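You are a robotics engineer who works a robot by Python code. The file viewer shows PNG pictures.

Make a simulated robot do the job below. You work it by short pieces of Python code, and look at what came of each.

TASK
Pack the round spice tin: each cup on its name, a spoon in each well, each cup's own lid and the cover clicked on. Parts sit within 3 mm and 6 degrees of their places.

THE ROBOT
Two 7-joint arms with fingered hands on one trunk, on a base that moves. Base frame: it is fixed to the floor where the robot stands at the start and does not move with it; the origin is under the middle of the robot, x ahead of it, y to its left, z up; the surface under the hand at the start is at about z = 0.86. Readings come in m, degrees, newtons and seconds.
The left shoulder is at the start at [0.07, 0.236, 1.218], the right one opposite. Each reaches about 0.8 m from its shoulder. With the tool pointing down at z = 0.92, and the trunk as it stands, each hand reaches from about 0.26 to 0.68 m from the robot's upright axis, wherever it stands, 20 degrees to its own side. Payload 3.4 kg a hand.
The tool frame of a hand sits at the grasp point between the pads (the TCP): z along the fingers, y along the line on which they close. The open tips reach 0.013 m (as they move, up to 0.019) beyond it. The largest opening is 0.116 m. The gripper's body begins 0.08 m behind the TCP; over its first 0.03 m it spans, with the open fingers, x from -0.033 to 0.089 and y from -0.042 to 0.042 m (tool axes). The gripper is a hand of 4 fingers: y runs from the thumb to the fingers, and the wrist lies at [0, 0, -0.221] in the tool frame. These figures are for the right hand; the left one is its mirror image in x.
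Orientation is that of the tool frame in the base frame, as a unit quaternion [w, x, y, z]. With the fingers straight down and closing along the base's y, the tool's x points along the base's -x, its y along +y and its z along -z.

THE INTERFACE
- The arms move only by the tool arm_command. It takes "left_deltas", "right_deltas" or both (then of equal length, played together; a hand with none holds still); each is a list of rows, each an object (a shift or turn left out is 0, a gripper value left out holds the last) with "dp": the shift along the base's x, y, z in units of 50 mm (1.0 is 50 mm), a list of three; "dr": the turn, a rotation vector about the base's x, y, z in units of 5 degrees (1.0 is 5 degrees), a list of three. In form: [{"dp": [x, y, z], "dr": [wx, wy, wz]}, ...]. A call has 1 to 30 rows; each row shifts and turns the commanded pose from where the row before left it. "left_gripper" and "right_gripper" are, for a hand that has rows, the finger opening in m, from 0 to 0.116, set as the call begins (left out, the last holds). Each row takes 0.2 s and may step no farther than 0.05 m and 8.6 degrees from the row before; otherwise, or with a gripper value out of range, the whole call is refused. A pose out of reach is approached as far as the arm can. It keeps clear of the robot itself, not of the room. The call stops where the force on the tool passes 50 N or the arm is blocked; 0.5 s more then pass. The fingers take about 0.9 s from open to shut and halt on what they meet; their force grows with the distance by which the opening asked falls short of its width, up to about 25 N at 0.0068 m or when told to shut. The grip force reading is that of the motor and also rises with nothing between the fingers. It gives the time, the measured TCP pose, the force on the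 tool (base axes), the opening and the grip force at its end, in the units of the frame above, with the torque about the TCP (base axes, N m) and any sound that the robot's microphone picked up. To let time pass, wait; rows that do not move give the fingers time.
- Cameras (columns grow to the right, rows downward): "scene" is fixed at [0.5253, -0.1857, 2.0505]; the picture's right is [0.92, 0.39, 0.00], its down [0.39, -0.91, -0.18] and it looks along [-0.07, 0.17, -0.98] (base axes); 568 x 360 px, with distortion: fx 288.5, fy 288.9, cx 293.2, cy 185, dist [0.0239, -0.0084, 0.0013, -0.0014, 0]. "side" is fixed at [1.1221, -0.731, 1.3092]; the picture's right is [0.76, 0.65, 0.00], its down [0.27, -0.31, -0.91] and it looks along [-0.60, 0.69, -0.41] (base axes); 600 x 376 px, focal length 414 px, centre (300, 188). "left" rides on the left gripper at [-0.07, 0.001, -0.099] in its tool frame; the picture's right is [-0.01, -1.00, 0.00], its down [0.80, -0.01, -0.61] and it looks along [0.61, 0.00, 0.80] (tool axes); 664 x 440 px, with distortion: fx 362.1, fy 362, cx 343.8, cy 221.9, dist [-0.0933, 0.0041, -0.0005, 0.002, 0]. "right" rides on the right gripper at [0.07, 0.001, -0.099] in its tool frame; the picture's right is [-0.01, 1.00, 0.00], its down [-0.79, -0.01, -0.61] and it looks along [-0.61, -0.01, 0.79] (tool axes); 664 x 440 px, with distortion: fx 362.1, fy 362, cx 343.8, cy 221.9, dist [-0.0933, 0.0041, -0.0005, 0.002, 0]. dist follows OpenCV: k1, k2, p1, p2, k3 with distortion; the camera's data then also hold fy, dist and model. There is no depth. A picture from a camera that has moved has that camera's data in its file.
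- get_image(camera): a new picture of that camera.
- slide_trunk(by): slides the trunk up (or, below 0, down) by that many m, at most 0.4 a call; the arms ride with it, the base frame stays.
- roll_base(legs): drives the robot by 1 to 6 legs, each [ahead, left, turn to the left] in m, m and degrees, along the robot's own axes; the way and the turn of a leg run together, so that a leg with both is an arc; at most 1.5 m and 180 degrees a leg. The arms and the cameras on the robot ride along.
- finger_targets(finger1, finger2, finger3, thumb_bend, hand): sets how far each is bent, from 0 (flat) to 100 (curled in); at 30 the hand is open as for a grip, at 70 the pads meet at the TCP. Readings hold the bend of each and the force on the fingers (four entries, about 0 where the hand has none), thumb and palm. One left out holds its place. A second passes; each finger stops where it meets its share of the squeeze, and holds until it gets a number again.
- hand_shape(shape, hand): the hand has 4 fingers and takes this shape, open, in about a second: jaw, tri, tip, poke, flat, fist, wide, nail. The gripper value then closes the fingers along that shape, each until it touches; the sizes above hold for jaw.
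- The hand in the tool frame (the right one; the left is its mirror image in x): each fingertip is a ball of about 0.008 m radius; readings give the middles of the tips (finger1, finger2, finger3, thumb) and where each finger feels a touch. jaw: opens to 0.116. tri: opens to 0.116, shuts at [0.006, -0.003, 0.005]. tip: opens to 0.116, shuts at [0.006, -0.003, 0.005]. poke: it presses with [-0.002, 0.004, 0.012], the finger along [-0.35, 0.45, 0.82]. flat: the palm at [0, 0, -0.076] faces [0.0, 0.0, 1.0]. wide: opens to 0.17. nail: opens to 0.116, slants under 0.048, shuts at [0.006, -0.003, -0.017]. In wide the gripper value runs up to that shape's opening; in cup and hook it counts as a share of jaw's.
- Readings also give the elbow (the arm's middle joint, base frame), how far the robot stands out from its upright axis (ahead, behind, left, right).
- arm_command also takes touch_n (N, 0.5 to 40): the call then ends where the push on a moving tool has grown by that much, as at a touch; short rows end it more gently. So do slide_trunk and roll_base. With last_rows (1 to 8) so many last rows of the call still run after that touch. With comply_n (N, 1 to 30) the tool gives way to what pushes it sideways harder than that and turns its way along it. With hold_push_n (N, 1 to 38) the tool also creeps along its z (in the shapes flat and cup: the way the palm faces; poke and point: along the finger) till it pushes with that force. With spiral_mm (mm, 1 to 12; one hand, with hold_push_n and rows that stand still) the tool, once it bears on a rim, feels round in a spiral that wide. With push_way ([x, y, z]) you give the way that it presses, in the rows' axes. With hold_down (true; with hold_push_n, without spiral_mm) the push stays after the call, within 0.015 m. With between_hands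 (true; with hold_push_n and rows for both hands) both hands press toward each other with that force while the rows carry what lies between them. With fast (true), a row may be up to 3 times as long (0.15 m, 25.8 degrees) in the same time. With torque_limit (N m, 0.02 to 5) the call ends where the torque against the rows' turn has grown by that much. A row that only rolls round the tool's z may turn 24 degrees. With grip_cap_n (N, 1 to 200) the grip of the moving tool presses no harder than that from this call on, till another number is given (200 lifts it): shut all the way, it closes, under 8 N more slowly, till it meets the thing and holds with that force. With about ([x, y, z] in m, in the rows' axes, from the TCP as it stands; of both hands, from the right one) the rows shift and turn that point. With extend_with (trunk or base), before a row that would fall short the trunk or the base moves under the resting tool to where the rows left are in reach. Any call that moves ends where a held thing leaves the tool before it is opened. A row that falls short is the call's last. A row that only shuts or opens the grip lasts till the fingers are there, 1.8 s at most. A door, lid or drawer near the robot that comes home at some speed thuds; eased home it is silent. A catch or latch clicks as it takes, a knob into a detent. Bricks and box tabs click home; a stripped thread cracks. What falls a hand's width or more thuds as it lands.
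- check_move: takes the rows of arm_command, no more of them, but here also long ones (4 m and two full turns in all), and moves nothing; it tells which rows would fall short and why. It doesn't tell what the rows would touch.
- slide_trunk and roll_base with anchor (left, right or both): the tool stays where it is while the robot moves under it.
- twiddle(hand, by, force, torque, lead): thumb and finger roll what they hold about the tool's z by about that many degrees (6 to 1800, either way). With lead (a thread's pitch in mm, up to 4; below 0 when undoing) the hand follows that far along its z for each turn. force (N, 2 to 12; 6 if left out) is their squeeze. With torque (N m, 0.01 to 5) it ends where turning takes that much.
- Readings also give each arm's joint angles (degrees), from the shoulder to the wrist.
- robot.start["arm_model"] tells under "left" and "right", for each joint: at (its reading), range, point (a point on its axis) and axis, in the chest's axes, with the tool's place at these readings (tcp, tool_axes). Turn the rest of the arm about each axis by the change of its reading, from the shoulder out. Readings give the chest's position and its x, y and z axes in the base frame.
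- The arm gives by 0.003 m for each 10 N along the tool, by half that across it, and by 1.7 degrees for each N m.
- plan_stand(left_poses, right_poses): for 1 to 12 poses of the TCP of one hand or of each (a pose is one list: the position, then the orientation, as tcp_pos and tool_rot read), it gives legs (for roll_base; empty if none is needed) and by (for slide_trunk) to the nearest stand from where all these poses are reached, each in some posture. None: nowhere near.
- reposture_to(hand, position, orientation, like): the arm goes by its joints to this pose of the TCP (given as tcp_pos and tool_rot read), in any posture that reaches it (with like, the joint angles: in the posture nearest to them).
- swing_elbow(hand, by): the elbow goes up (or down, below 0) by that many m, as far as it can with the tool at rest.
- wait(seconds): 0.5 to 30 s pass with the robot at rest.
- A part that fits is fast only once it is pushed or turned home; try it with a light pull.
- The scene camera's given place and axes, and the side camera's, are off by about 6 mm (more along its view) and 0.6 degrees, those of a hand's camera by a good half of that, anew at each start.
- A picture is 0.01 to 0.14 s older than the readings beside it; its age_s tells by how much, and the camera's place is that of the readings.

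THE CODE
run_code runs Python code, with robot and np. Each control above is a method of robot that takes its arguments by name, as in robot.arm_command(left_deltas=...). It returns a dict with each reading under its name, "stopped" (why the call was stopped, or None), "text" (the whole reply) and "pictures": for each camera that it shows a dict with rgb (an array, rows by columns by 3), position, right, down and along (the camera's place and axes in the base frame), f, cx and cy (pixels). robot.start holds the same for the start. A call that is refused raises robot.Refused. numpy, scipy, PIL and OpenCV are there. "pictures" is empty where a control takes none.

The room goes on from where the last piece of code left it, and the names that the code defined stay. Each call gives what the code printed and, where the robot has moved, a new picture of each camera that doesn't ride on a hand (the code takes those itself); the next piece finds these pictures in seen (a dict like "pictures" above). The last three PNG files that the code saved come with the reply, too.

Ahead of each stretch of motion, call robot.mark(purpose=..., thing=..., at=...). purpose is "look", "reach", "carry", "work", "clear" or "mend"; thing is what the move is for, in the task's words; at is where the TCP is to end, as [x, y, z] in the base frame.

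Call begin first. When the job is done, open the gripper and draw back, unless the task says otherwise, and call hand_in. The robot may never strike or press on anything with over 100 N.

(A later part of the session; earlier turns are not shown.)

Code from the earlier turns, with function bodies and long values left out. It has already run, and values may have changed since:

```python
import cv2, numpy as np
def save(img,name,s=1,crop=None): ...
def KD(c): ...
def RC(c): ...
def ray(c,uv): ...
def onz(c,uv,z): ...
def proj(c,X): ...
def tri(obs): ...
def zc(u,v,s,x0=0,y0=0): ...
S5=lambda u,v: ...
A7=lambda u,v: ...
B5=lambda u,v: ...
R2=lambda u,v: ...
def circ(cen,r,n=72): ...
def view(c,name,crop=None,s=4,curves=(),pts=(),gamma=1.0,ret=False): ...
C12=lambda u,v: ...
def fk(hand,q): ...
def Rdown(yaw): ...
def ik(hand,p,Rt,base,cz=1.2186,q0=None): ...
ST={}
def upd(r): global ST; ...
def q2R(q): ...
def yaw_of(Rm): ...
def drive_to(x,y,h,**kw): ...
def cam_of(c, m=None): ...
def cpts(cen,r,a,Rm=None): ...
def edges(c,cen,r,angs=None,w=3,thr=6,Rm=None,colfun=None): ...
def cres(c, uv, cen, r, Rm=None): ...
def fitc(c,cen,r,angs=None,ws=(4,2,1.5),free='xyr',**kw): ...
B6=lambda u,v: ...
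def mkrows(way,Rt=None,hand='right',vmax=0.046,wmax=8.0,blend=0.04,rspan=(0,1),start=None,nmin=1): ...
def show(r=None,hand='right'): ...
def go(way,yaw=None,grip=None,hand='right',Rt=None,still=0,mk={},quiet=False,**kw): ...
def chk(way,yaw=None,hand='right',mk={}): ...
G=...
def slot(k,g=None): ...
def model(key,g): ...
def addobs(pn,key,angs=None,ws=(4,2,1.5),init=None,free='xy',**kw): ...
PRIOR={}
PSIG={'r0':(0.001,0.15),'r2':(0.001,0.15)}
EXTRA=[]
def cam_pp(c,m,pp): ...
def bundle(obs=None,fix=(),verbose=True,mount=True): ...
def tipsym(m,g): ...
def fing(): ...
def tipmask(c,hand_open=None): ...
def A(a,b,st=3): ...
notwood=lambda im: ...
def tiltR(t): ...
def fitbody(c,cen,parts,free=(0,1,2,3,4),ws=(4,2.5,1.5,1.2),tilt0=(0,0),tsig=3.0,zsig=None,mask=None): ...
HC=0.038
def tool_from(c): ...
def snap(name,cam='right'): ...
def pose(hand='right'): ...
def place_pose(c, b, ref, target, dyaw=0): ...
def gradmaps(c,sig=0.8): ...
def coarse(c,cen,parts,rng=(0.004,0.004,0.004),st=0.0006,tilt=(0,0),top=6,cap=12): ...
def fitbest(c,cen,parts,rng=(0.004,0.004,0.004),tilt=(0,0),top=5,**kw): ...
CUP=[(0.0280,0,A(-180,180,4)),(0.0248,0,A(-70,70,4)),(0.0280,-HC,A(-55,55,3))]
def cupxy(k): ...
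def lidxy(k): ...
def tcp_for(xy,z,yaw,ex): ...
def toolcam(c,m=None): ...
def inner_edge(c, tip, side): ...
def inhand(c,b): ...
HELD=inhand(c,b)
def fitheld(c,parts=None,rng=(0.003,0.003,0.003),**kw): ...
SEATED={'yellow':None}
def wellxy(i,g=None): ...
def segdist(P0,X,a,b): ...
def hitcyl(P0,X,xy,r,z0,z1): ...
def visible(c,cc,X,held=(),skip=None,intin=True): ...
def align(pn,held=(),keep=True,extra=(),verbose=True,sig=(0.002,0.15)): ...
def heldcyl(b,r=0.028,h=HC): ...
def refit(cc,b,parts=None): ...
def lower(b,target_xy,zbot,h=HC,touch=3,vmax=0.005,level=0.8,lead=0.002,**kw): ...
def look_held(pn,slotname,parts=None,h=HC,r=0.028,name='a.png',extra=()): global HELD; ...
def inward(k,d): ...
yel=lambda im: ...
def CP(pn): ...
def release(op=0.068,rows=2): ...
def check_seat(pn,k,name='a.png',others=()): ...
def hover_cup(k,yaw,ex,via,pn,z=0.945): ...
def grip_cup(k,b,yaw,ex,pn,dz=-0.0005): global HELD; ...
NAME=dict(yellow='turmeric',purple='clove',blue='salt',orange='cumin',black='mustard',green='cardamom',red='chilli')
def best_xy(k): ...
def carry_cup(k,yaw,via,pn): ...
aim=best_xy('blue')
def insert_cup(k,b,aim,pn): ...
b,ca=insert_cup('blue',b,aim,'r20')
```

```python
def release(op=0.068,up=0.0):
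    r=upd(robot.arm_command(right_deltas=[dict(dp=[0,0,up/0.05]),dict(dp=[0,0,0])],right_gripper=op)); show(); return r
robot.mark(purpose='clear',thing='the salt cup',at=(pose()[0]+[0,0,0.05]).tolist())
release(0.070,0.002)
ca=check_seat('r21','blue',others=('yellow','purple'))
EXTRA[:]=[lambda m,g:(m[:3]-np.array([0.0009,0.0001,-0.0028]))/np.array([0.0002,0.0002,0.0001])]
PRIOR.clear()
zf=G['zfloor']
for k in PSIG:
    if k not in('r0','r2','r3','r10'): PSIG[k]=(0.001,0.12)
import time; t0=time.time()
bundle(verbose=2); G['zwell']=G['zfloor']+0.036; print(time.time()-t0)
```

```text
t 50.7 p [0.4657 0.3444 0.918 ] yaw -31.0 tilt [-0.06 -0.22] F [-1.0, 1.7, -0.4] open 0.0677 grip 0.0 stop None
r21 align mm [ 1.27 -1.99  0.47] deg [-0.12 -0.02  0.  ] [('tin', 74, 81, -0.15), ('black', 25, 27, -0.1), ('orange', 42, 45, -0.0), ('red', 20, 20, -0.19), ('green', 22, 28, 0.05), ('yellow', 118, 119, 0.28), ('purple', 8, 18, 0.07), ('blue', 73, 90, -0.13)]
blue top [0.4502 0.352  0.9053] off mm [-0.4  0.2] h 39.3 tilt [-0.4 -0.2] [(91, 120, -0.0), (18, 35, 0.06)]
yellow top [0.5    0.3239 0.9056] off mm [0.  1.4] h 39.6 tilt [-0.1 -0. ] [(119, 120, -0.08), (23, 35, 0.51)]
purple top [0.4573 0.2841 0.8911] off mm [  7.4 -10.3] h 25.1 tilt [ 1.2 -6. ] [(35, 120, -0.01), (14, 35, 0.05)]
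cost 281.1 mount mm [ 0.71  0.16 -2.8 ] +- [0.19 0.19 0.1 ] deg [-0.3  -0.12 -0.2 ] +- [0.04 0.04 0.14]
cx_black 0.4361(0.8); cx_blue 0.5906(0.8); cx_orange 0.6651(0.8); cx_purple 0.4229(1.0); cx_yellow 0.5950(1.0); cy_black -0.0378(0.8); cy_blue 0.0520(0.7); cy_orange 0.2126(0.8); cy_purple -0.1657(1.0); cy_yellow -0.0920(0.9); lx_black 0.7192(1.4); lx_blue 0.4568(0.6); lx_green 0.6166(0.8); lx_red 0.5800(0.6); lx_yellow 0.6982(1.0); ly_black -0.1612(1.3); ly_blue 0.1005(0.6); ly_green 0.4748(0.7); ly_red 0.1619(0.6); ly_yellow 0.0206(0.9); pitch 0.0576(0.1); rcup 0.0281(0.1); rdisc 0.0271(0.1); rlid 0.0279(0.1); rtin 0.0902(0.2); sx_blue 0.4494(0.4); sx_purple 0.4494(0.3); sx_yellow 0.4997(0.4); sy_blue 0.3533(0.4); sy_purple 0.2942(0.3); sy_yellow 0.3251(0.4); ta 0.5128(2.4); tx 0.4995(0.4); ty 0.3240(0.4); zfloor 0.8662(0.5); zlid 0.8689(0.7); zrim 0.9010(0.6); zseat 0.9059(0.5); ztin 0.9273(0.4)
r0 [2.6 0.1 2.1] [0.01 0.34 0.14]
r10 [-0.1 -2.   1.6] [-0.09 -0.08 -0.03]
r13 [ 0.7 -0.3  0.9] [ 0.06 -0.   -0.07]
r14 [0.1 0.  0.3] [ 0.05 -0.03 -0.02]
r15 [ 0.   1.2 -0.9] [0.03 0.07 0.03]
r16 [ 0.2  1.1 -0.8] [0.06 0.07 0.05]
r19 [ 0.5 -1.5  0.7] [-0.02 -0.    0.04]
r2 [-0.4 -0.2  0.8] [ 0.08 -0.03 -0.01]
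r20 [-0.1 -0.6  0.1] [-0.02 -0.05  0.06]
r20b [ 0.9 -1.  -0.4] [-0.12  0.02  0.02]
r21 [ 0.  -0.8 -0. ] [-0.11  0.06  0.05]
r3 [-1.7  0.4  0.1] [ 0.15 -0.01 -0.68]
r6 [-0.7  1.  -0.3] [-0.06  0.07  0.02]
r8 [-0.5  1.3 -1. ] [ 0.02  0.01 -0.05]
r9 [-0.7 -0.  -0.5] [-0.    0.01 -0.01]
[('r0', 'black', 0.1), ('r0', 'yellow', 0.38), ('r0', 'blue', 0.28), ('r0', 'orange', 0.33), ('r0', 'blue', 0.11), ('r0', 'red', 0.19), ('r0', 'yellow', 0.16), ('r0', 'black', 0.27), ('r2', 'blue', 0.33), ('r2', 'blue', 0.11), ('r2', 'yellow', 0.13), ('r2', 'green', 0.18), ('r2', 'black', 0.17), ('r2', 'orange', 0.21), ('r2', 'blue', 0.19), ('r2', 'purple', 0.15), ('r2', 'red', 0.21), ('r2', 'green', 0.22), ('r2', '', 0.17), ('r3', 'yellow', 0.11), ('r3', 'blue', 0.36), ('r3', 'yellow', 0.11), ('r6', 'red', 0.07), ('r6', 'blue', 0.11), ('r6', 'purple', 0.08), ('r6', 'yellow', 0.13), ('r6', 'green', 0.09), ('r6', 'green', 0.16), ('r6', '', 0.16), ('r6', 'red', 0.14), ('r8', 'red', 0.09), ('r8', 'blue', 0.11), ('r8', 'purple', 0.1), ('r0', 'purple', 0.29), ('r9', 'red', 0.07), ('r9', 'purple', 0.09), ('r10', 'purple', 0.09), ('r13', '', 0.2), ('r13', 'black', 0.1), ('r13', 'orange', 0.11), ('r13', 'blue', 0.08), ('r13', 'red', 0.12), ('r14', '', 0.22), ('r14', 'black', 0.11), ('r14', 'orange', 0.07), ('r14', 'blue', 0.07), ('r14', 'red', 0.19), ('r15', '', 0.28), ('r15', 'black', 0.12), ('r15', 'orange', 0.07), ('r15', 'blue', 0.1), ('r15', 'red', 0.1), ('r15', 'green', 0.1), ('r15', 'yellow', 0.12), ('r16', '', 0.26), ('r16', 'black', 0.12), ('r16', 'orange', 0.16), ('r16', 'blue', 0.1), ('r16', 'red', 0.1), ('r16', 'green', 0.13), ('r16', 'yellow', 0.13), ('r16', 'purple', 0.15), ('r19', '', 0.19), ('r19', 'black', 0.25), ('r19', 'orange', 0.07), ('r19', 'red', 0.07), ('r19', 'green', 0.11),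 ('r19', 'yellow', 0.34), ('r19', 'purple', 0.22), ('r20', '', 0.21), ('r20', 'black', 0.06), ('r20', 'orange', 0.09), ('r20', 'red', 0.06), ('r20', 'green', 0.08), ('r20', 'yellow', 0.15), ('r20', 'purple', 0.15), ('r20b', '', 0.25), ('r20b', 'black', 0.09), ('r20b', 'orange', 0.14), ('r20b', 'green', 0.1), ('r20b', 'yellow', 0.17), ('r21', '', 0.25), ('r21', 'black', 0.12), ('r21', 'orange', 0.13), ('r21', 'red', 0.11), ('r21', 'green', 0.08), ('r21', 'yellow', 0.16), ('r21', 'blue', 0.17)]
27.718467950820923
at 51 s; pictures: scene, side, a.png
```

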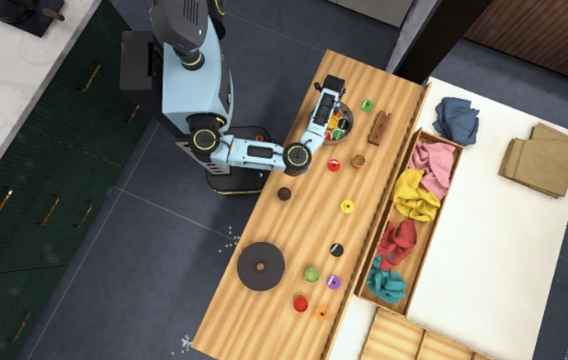

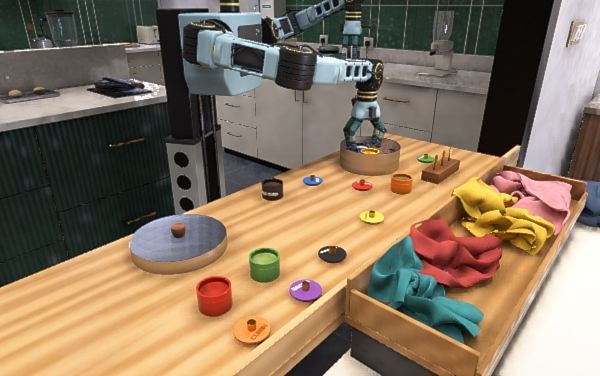

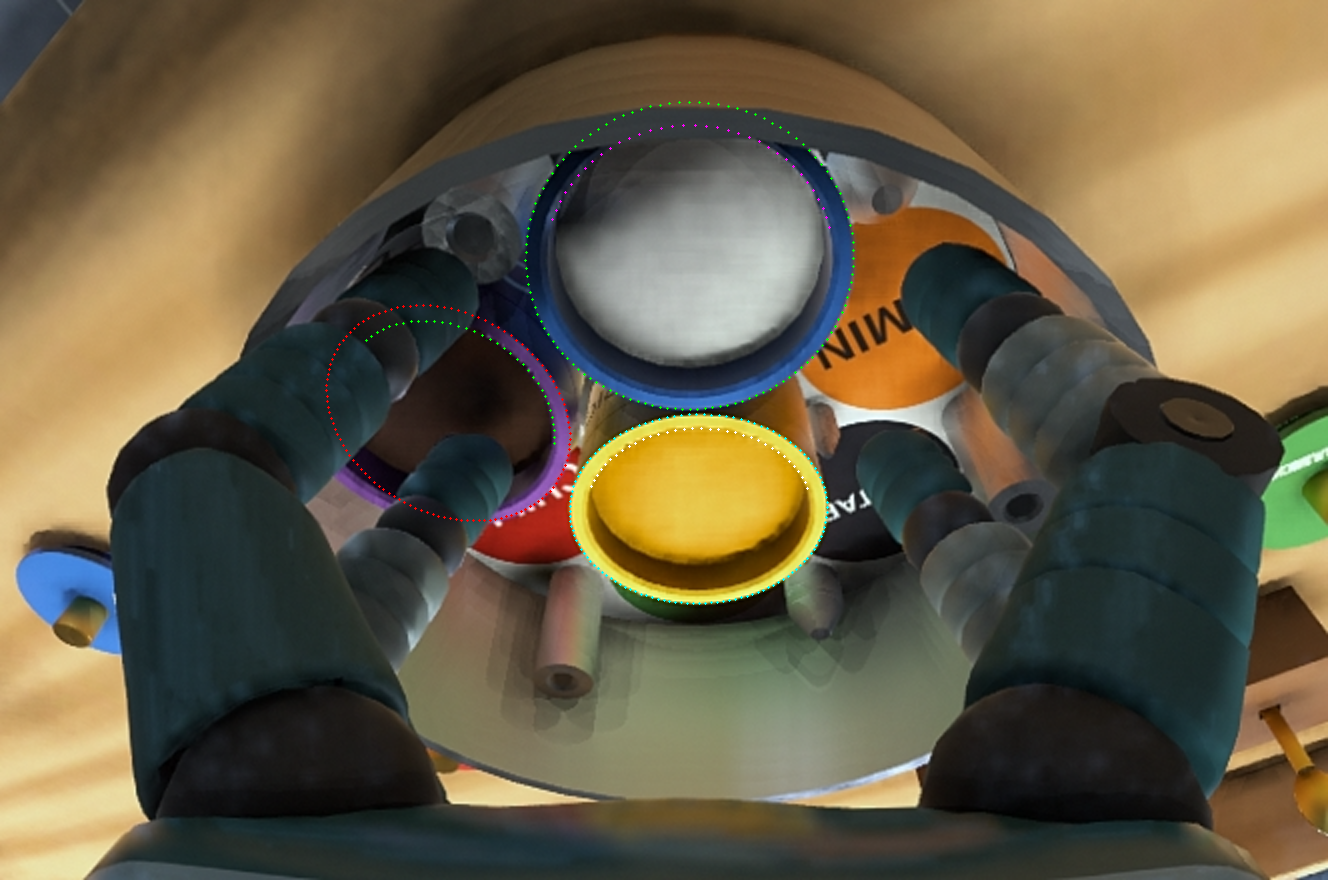

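```python
b=hover_cup('orange',35,-0.019,[[0.60,0.24,0.975]],'r22')
b=grip_cup('orange',b,35,-0.019,'r23',dz=0.0)
```

```text
t 53.9 p [0.6511 0.2014 0.9439] yaw 35.2 tilt [-0.04 -0.25] F [-1.0, 0.0, 0.1] open 0.0703 grip 0.0 stop None
   >> ["right joints allow a turn about the tool's z of: [240.0, -100.0]"]
[82.7, 32.4, -87.3, 63.2, 84.9, -86.1, -68.7]
[0.6666 0.215  0.8999] [ 0.  -0.1] [(86, 90, -0.0), (34, 35, -0.0), (37, 37, -0.01)] 0.97
t 55.1 p [0.652  0.2052 0.9003] yaw 34.7 tilt [0.12 0.4 ] F [-0.2, -0.3, 0.2] open 0.0754 grip 0.1 stop None
   >> ["right joints allow a turn about the tool's z of: [240.0, -100.0]"]
in tool [-18.1  -0.9   0.1] 0.94
t 57.0 p [0.6514 0.2036 0.8997] yaw 34.7 tilt [0.15 0.29] F [0.5, 0.0, 0.8] open 0.0454 grip 0.0 stop None
tips [[0.0194, 0.0295, 0.0051], [-0.0195, 0.0329, 0.0053], [-0.0191, -0.0328, 0.0054], [0.0184, -0.0299, 0.0048]] bend [55.0, 53.0, 53.0, 55.0] ff [0.0, 4.1, 4.3, 0.0, 0.0, 0.0] [('right_touch', [None, [-0.0192, 0.0272, 0.0056], [-0.0184, -0.0267, 0.0049], None])]
held [-19.3   0.4  -0. ] [ 0.3 -0. ] 0.88
at 57 s; pictures: scene, side, a.png, b.png, c.png
```

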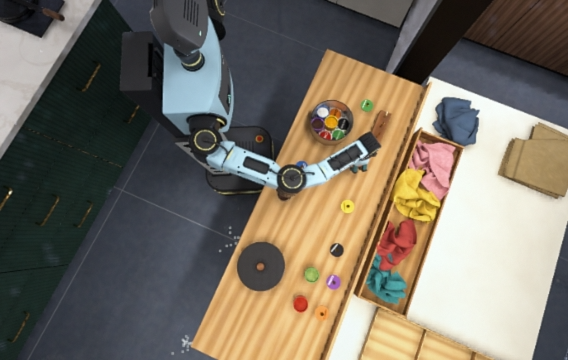

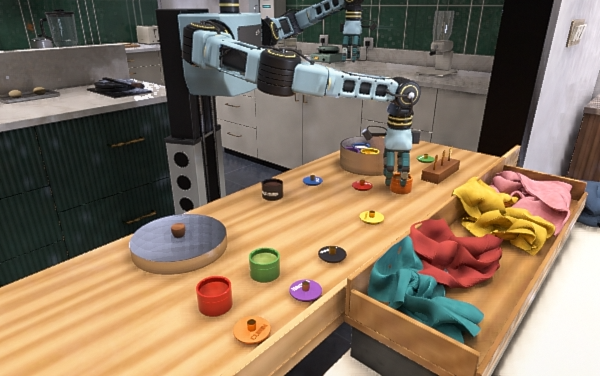

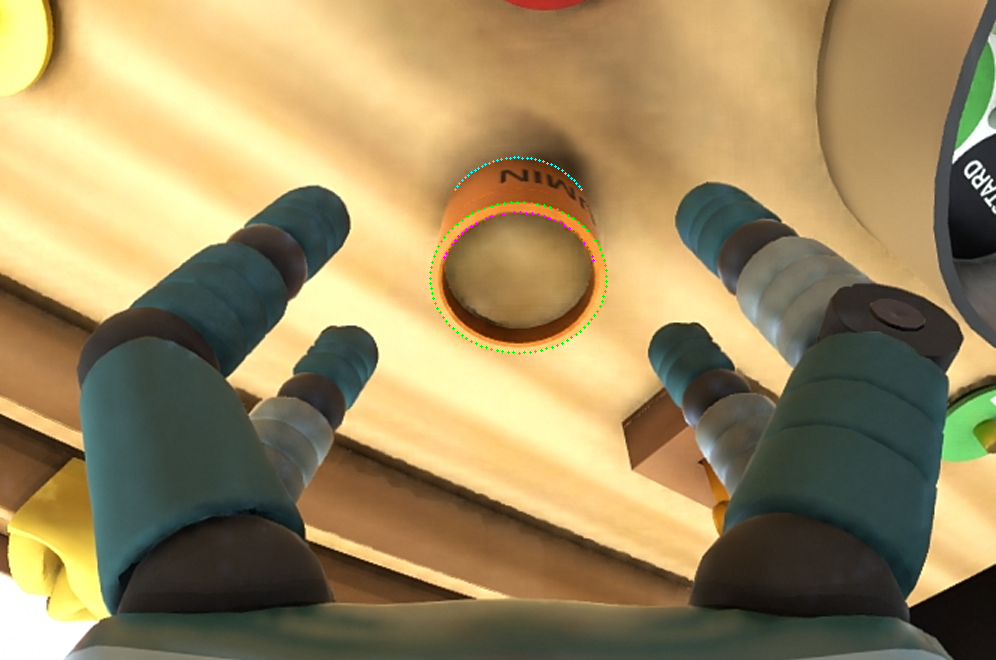

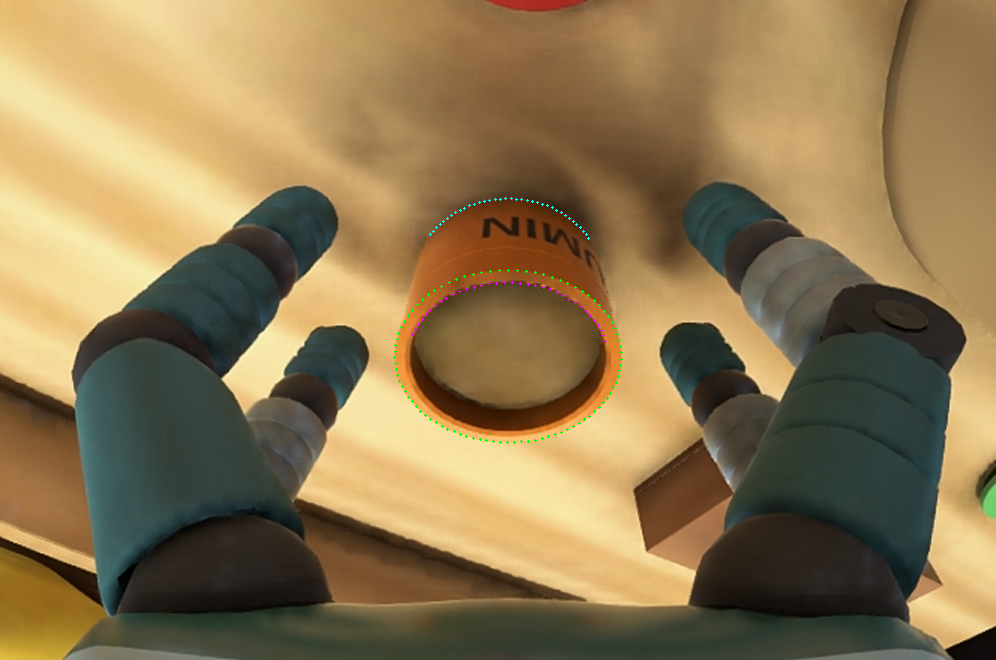

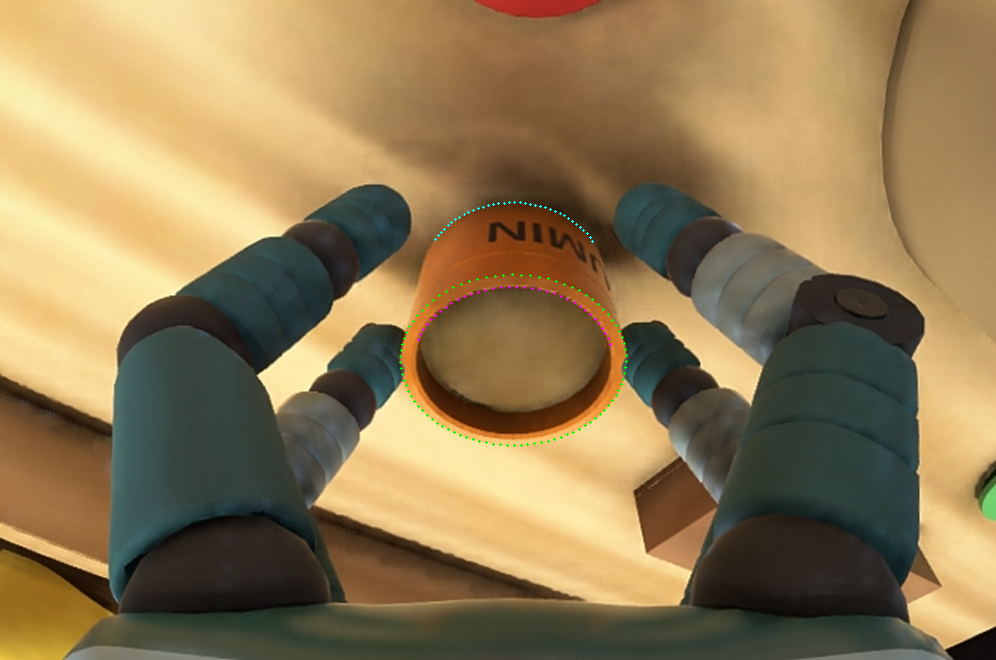

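```python
b,ca=carry_cup('orange',89,[[0.56,0.31,0.985]],'r24'); aim=best_xy('orange')
```

```text
t 59.7 p [0.5008 0.363  0.9715] yaw 89.0 tilt [ 0.08 -0.08] F [-0.5, 0.2, -0.4] open 0.0452 grip 0.1 stop None
   >> ["right joints allow a turn about the tool's z of: [270.0, -70.0]"]
tips [[0.0194, 0.0295, 0.0051], [-0.0182, 0.0314, 0.0053], [-0.0191, -0.0328, 0.0054], [0.0184, -0.0299, 0.0048]] bend [55.0, 53.0, 53.0, 55.0] ff [0.1, 12.0, 12.0, 0.0, 0.1, 0.0] [('right_touch', [None, [-0.0188, 0.0272, 0.0053], [-0.0176, -0.027, 0.0053], None])]
r24 align mm [-0.65  1.01  0.31] deg [0.13 0.12 0.13] [('tin', 55, 55, -0.09), ('black', 71, 71, 0.0), ('orange', 38, 38, 0.19), ('green', 36, 36, -0.08), ('yellow', 84, 86, 0.09), ('purple', 11, 31, -0.88), ('blue', 78, 78, -0.06)]
top [0.5    0.3808 0.9729] bot [0.4999 0.3801 0.9349] tilt [-1.01  0.11] frac 0.80 err mm [-0.18 -1.5 ] above floor 68.7 in tool [-19.3   0.4  -0. ]
aim off [0.  0.5] clearance 1.0
at 60 s; pictures: scene, side, a.png
```

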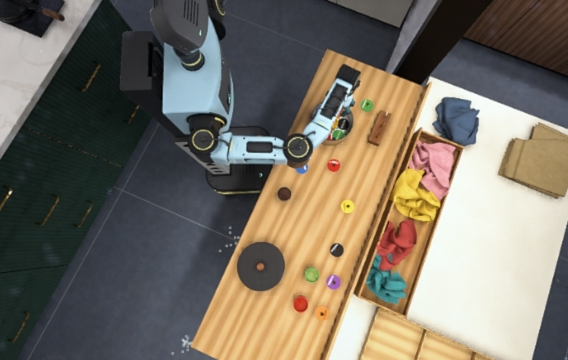

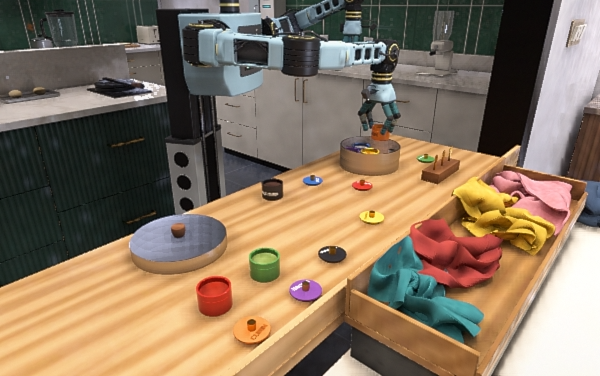

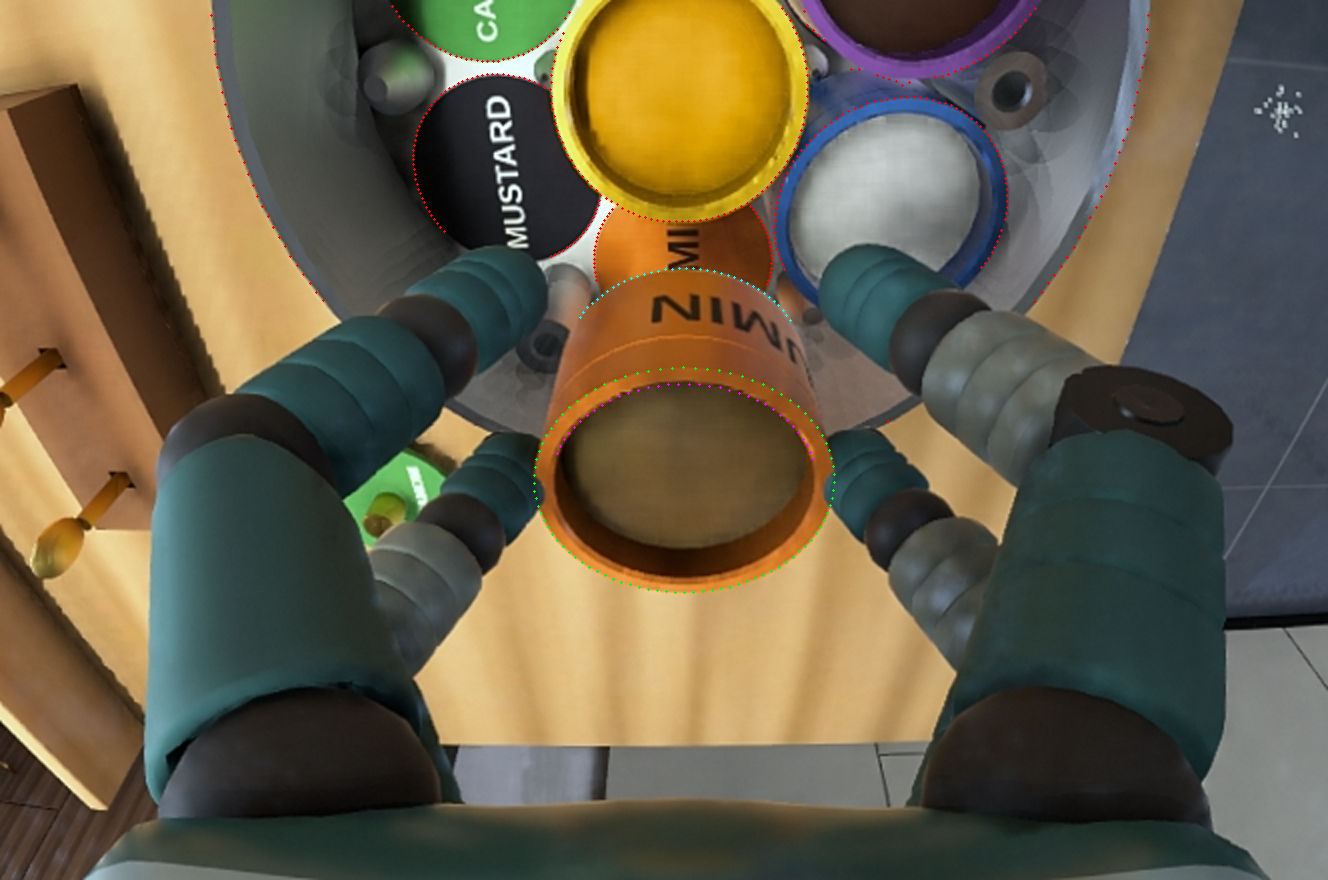

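```python
def insert_cup(k,b,aim,pn):
    r=lower(b,aim,G['zseat']+0.005,level=1.3,lead=0.004)
    b,ca=look_held(pn,aim,name='a.png')
    if r['stopped'] or b['frac']<0.6: print('HALT'); return b,ca
    e=np.linalg.norm((b['top']+b['R']@[0,0,-HC])[:2]-aim)
    if e>0.003: print('HALT big error'); return b,ca
    r=lower(b,aim,G['zfloor']+0.0158-HELD[0][2],level=1.3,lead=0.001)
    b,ca=look_held(pn+'b',aim,name='b.png'); fing(); return b,ca
b,ca=insert_cup('orange',b,aim,'r25')
```

```text
shift [  0.2   2.  -24. ] tilt 1.02
t 61.6 p [0.5002 0.3641 0.9472] yaw 89.0 tilt [ 0.08 -0.08] F [-0.4, 0.3, -0.4] open 0.045 grip 0.1 stop None
   >> ["right joints allow a turn about the tool's z of: [270.0, -70.0]"]
r25 align mm [0.81 0.71 0.07] deg [0.12 0.14 0.1 ] [('tin', 57, 57, -0.18), ('black', 56, 57, 0.01), ('orange', 28, 28, 0.15), ('green', 34, 34, -0.08), ('yellow', 87, 88, 0.17), ('purple', 9, 27, -0.73), ('blue', 68, 71, -0.0)]
top [0.4999 0.3828 0.9477] bot [0.4998 0.3822 0.9097] tilt [-0.93  0.16] frac 0.80 err mm [-0.3   0.08] above floor 43.5 in tool [-19.3   0.4  -0. ]
shift [  0.3  -0.1 -27.7] tilt 0.94
t 63.6 p [0.5009 0.3645 0.9179] yaw 89.0 tilt [ 0.08 -0.08] F [0.8, -0.4, 0.3] open 0.0449 grip 0.1 stop None
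   >> ["right joints allow a turn about the tool's z of: [270.0, -70.0]"]
r25b align mm [ 0.01 -0.28 -0.32] deg [0.26 0.12 0.06] [('tin', 69, 69, -0.15), ('black', 50, 50, 0.09), ('orange', 9, 9, 0.3), ('green', 35, 35, -0.0), ('yellow', 80, 81, 0.2), ('purple', 15, 27, -0.43), ('blue', 65, 66, 0.04)]
top [0.4999 0.3828 0.92  ] bot [0.4999 0.3829 0.882 ] tilt [0.16 0.04] frac 0.65 err mm [-0.22  0.76] above floor 15.8 in tool [-19.1   0.5  -0.2]
tips [[0.0194, 0.0295, 0.0051], [-0.0182, 0.0314, 0.0053], [-0.0191, -0.0316, 0.0052], [0.0184, -0.0299, 0.0048]] bend [55.0, 53.0, 53.0, 55.0] ff [0.0, 19.5, 19.6, 0.0, 0.0, 0.1] [('right_touch', [None, [-0.019, 0.0271, 0.0046], [-0.0179, -0.0274, 0.0059], None])]
at 64 s; pictures: scene, side, a.png, b.png
```

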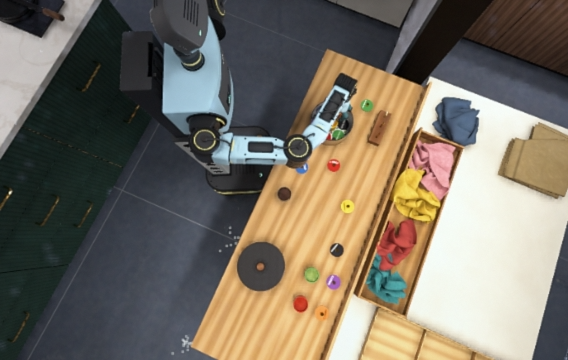

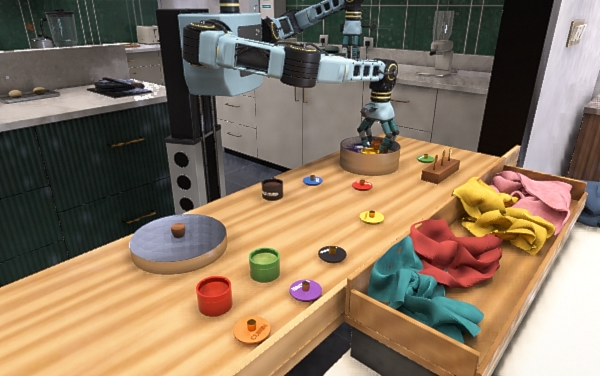

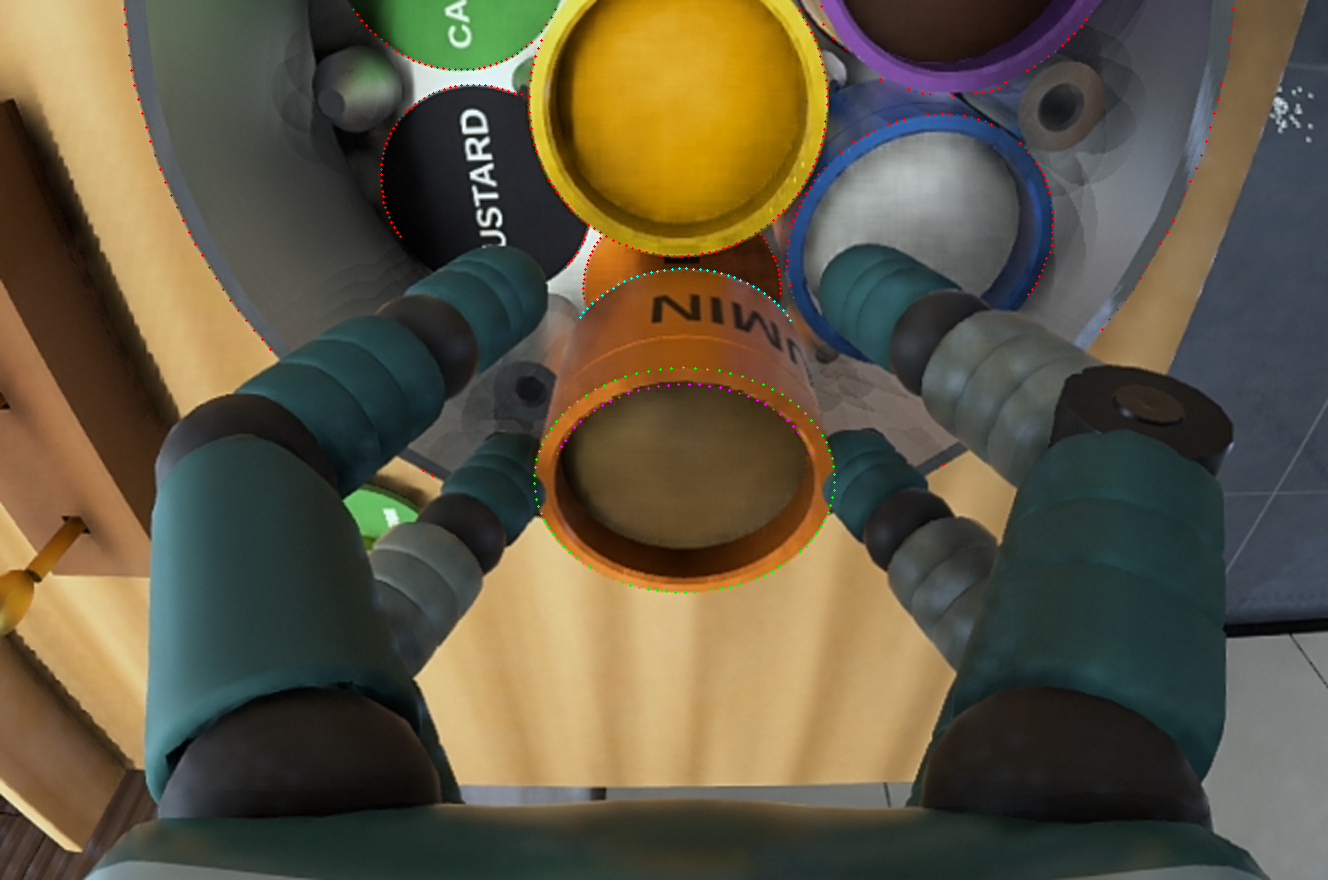

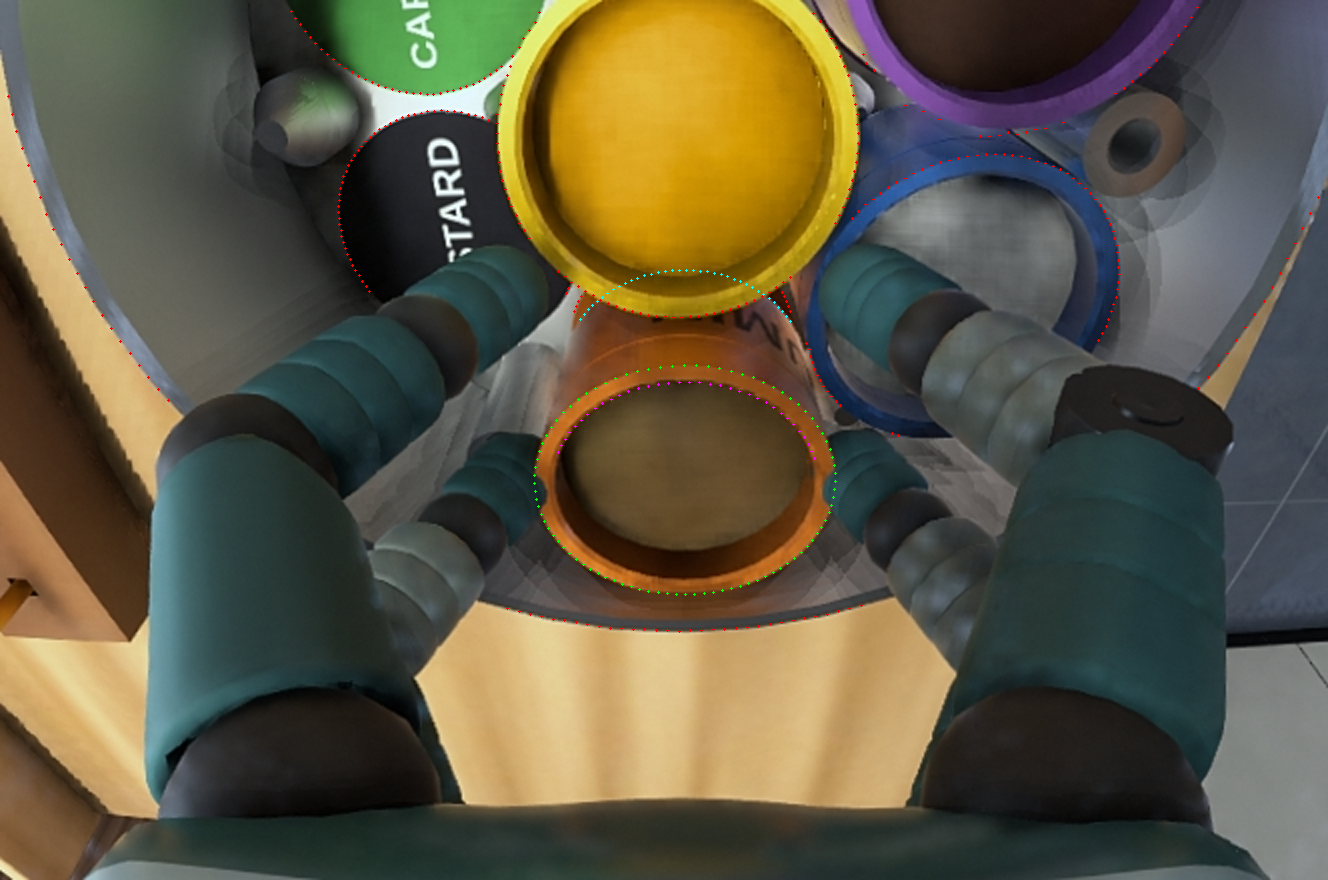

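```python
robot.mark(purpose='clear',thing='the cumin cup',at=(pose()[0]+[0,0,0.05]).tolist())
release(0.070,0.0)
ca=check_seat('r26','orange',others=('yellow','blue')); fing()
```

```text
t 66.2 p [0.5009 0.3646 0.9181] yaw 89.0 tilt [ 0.08 -0.08] F [0.5, 0.0, 0.8] open 0.0688 grip 0.1 stop None
r26 align mm [ 0.11 -0.42 -0.39] deg [0.28 0.13 0.07] [('tin', 72, 72, -0.14), ('black', 62, 62, -0.0), ('green', 35, 35, -0.06), ('yellow', 91, 92, 0.27), ('purple', 11, 27, -0.51), ('blue', 83, 84, 0.04), ('orange', 19, 54, -0.14)]
orange top [0.4996 0.3828 0.9064] off mm [-0.5  1.2] h 40.2 tilt [0.3 0.2] [(110, 120, -0.01), (13, 35, 0.79)]
yellow top [0.4996 0.3253 0.9062] off mm [0.1 1.3] h 40.1 tilt [-0.5  0. ] [(91, 120, 0.0), (18, 35, -0.48)]
blue top [0.4495 0.3531 0.9064] off mm [-0.4 -0.2] h 40.2 tilt [0.3 0.4] [(84, 120, -0.05), (29, 35, 0.41)]
tips [[0.0183, 0.0432, 0.0047], [-0.0188, 0.0433, 0.005], [-0.0192, -0.043, 0.0041], [0.0187, -0.0416, 0.0046]] bend [46.0, 46.0, 46.0, 46.0] ff [0.1, 0.0, 0.0, 0.0, 0.1, 0.0] [('right_touch', [None, [-0.019, 0.0271, 0.0046], [-0.0179, -0.0274, 0.0059], None])]
at 66 s; pictures: scene, side, a.png
```

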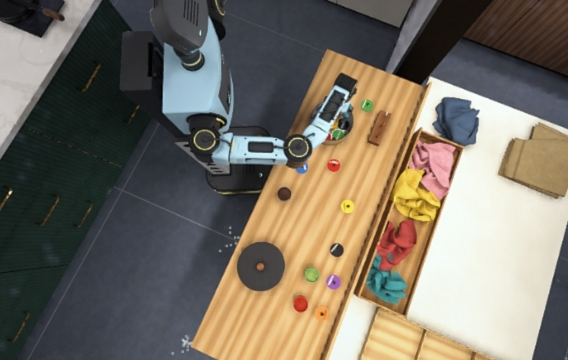

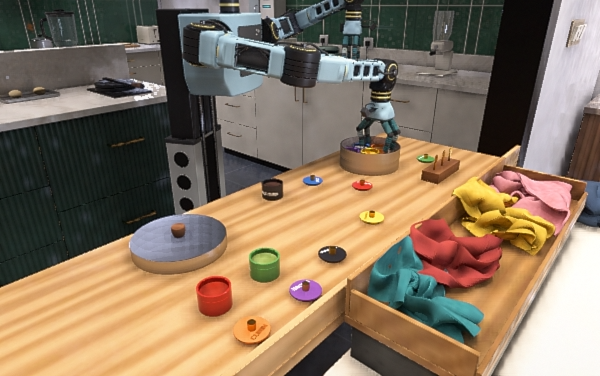

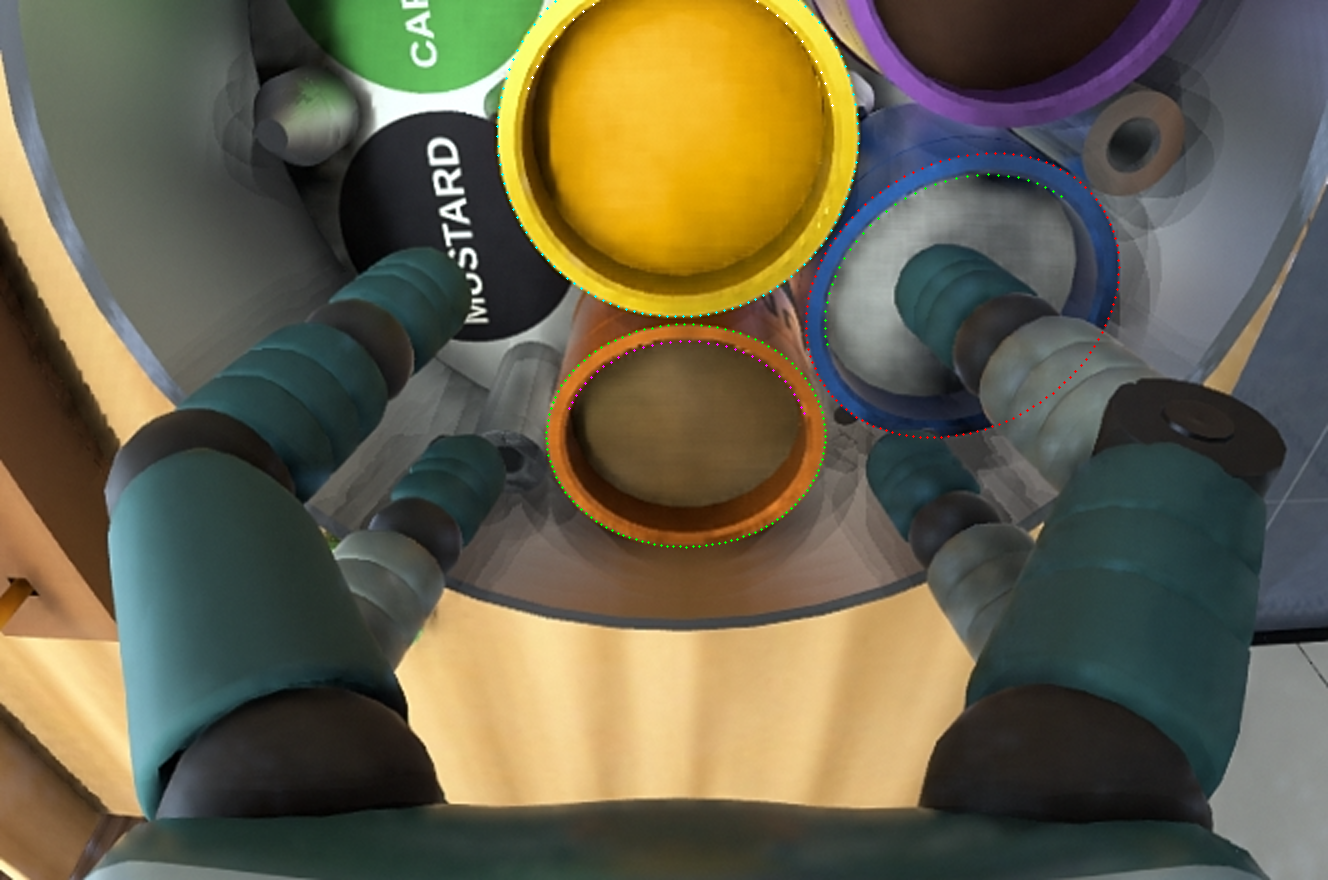

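```python
b=hover_cup('black',80,-0.019,[[0.465,0.12,0.975]],'r27')
b=grip_cup('black',b,80,-0.019,'r28',dz=0.0)
```

```text
t 69.7 p [ 0.4326 -0.0568  0.9446] yaw 79.9 tilt [-0.04  0.41] F [0.4, -0.2, -0.2] open 0.0691 grip 0.0 stop None
   >> ["right joints allow a turn about the tool's z of: [280.0, -60.0]"]
[78.2, 107.3, -91.5, 139.8, 82.6, -78.7, -111.0]
[ 0.4359 -0.0374  0.9   ] [ 0.  -0.1] [(90, 90, -0.01), (17, 35, 0.35), (37, 37, 0.01)] 0.89
t 70.8 p [ 0.4328 -0.0551  0.8984] yaw 79.8 tilt [-0.18 -0.15] F [0.8, -0.5, 0.2] open 0.0757 grip 0.1 stop None
   >> ["right joints allow a turn about the tool's z of: [280.0, -60.0]"]
in tool [-19.2   0.3  -0.5] 0.90
t 72.6 p [ 0.4321 -0.0549  0.9   ] yaw 79.9 tilt [ 0.06 -0.25] F [-0.1, 0.2, 0.8] open 0.0449 grip 0.1 stop None
tips [[0.0192, 0.0295, 0.004], [-0.019, 0.033, 0.0056], [-0.019, -0.0322, 0.005], [0.0191, -0.0304, 0.0054]] bend [55.0, 52.0, 52.0, 55.0] ff [0.1, 4.4, 4.1, 0.0, 0.0, 0.1] [('right_touch', [None, [-0.0185, 0.0268, 0.006], [-0.0192, -0.027, 0.0064], None])]
held [-19.    0.4   0.2] [0.3 0. ] 0.93
at 73 s; pictures: scene, side, a.png, b.png, c.png
```

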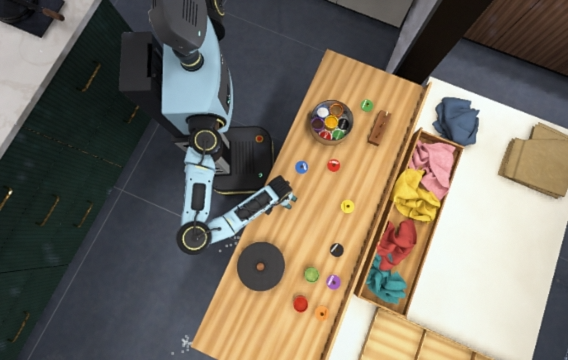

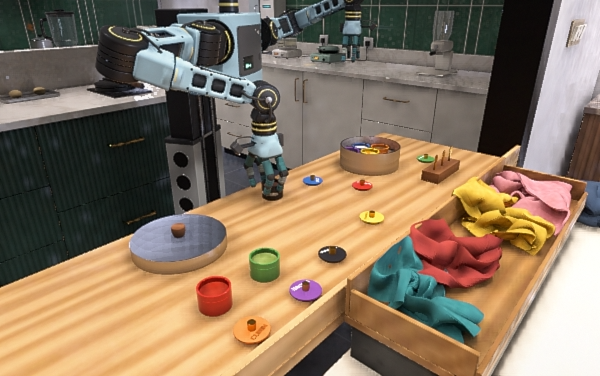

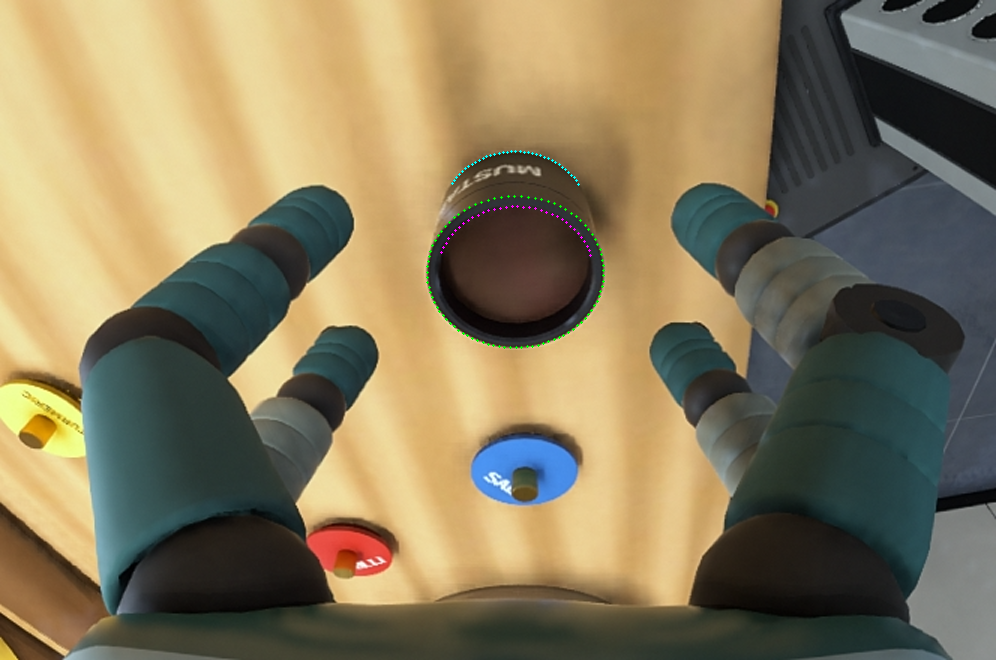

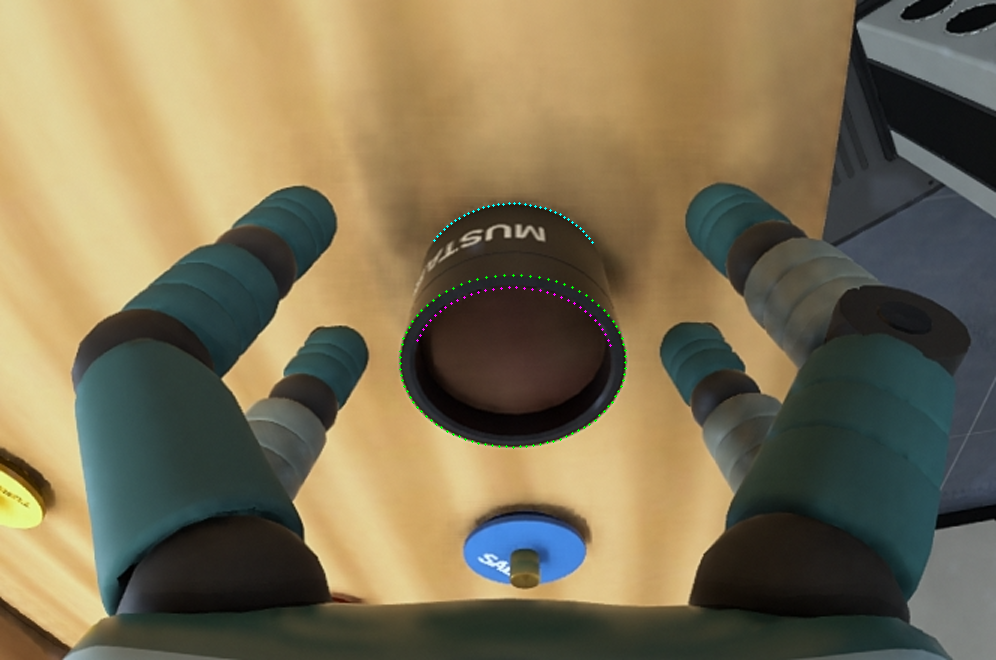

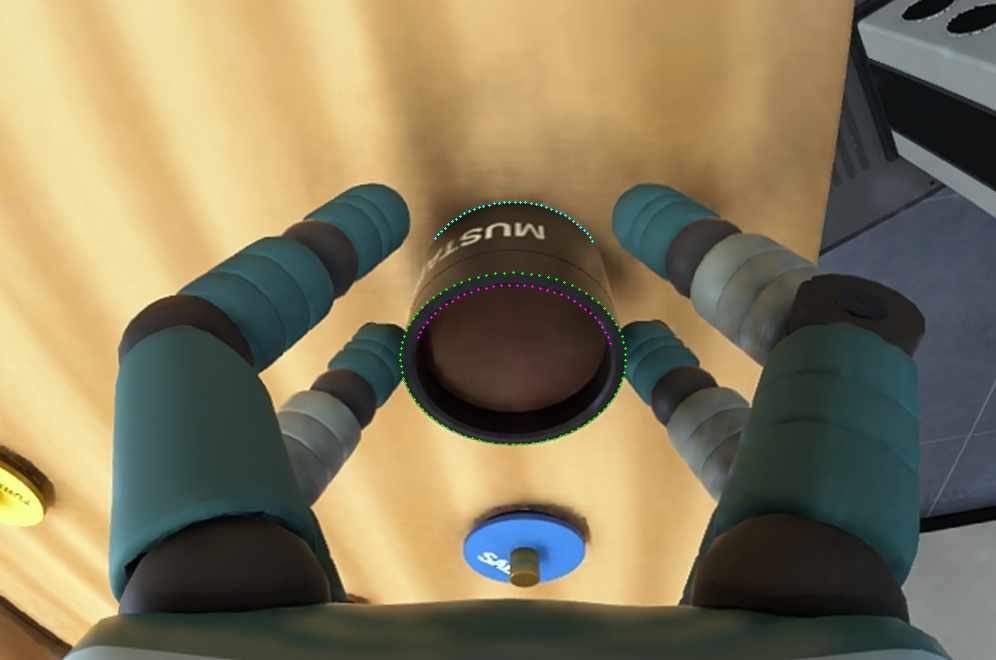

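```python
b,ca=carry_cup('black',29,[[0.51,0.22,0.985]],'r29'); aim=best_xy('black')
```

```text
t 76.8 p [0.5311 0.3426 0.9705] yaw 29.3 tilt [0.08 0.14] F [-0.3, 1.1, 0.1] open 0.0444 grip 0.0 stop None
   >> ["right joints allow a turn about the tool's z of: [210.0, -130.0]"]
tips [[0.0201, 0.0307, 0.0036], [-0.0187, 0.0324, 0.005], [-0.0186, -0.0323, 0.0056], [0.0191, -0.0304, 0.0054]] bend [55.0, 53.0, 53.0, 55.0] ff [0.0, 14.7, 14.7, 0.0, 0.1, 0.0] [('right_touch', [None, [-0.018, 0.028, 0.0042], [-0.019, -0.0278, 0.0052], None])]
r29 align mm [ 0.28 -0.61  0.29] deg [ 0.19  0.07 -0.03] [('tin', 57, 57, -0.16), ('black', 40, 40, 0.0), ('red', 40, 40, 0.01), ('green', 72, 72, -0.09), ('yellow', 86, 88, -0.09), ('blue', 40, 41, -0.0), ('orange', 77, 79, -0.17)]
top [0.5483 0.3512 0.9721] bot [0.5481 0.3515 0.9341] tilt [0.39 0.38] frac 0.86 err mm [-1.62 -0.77] above floor 67.9 in tool [-19.    0.2  -0.5]
aim off [0.3 0.1] clearance 1.2
at 77 s; pictures: scene, side, a.png
```

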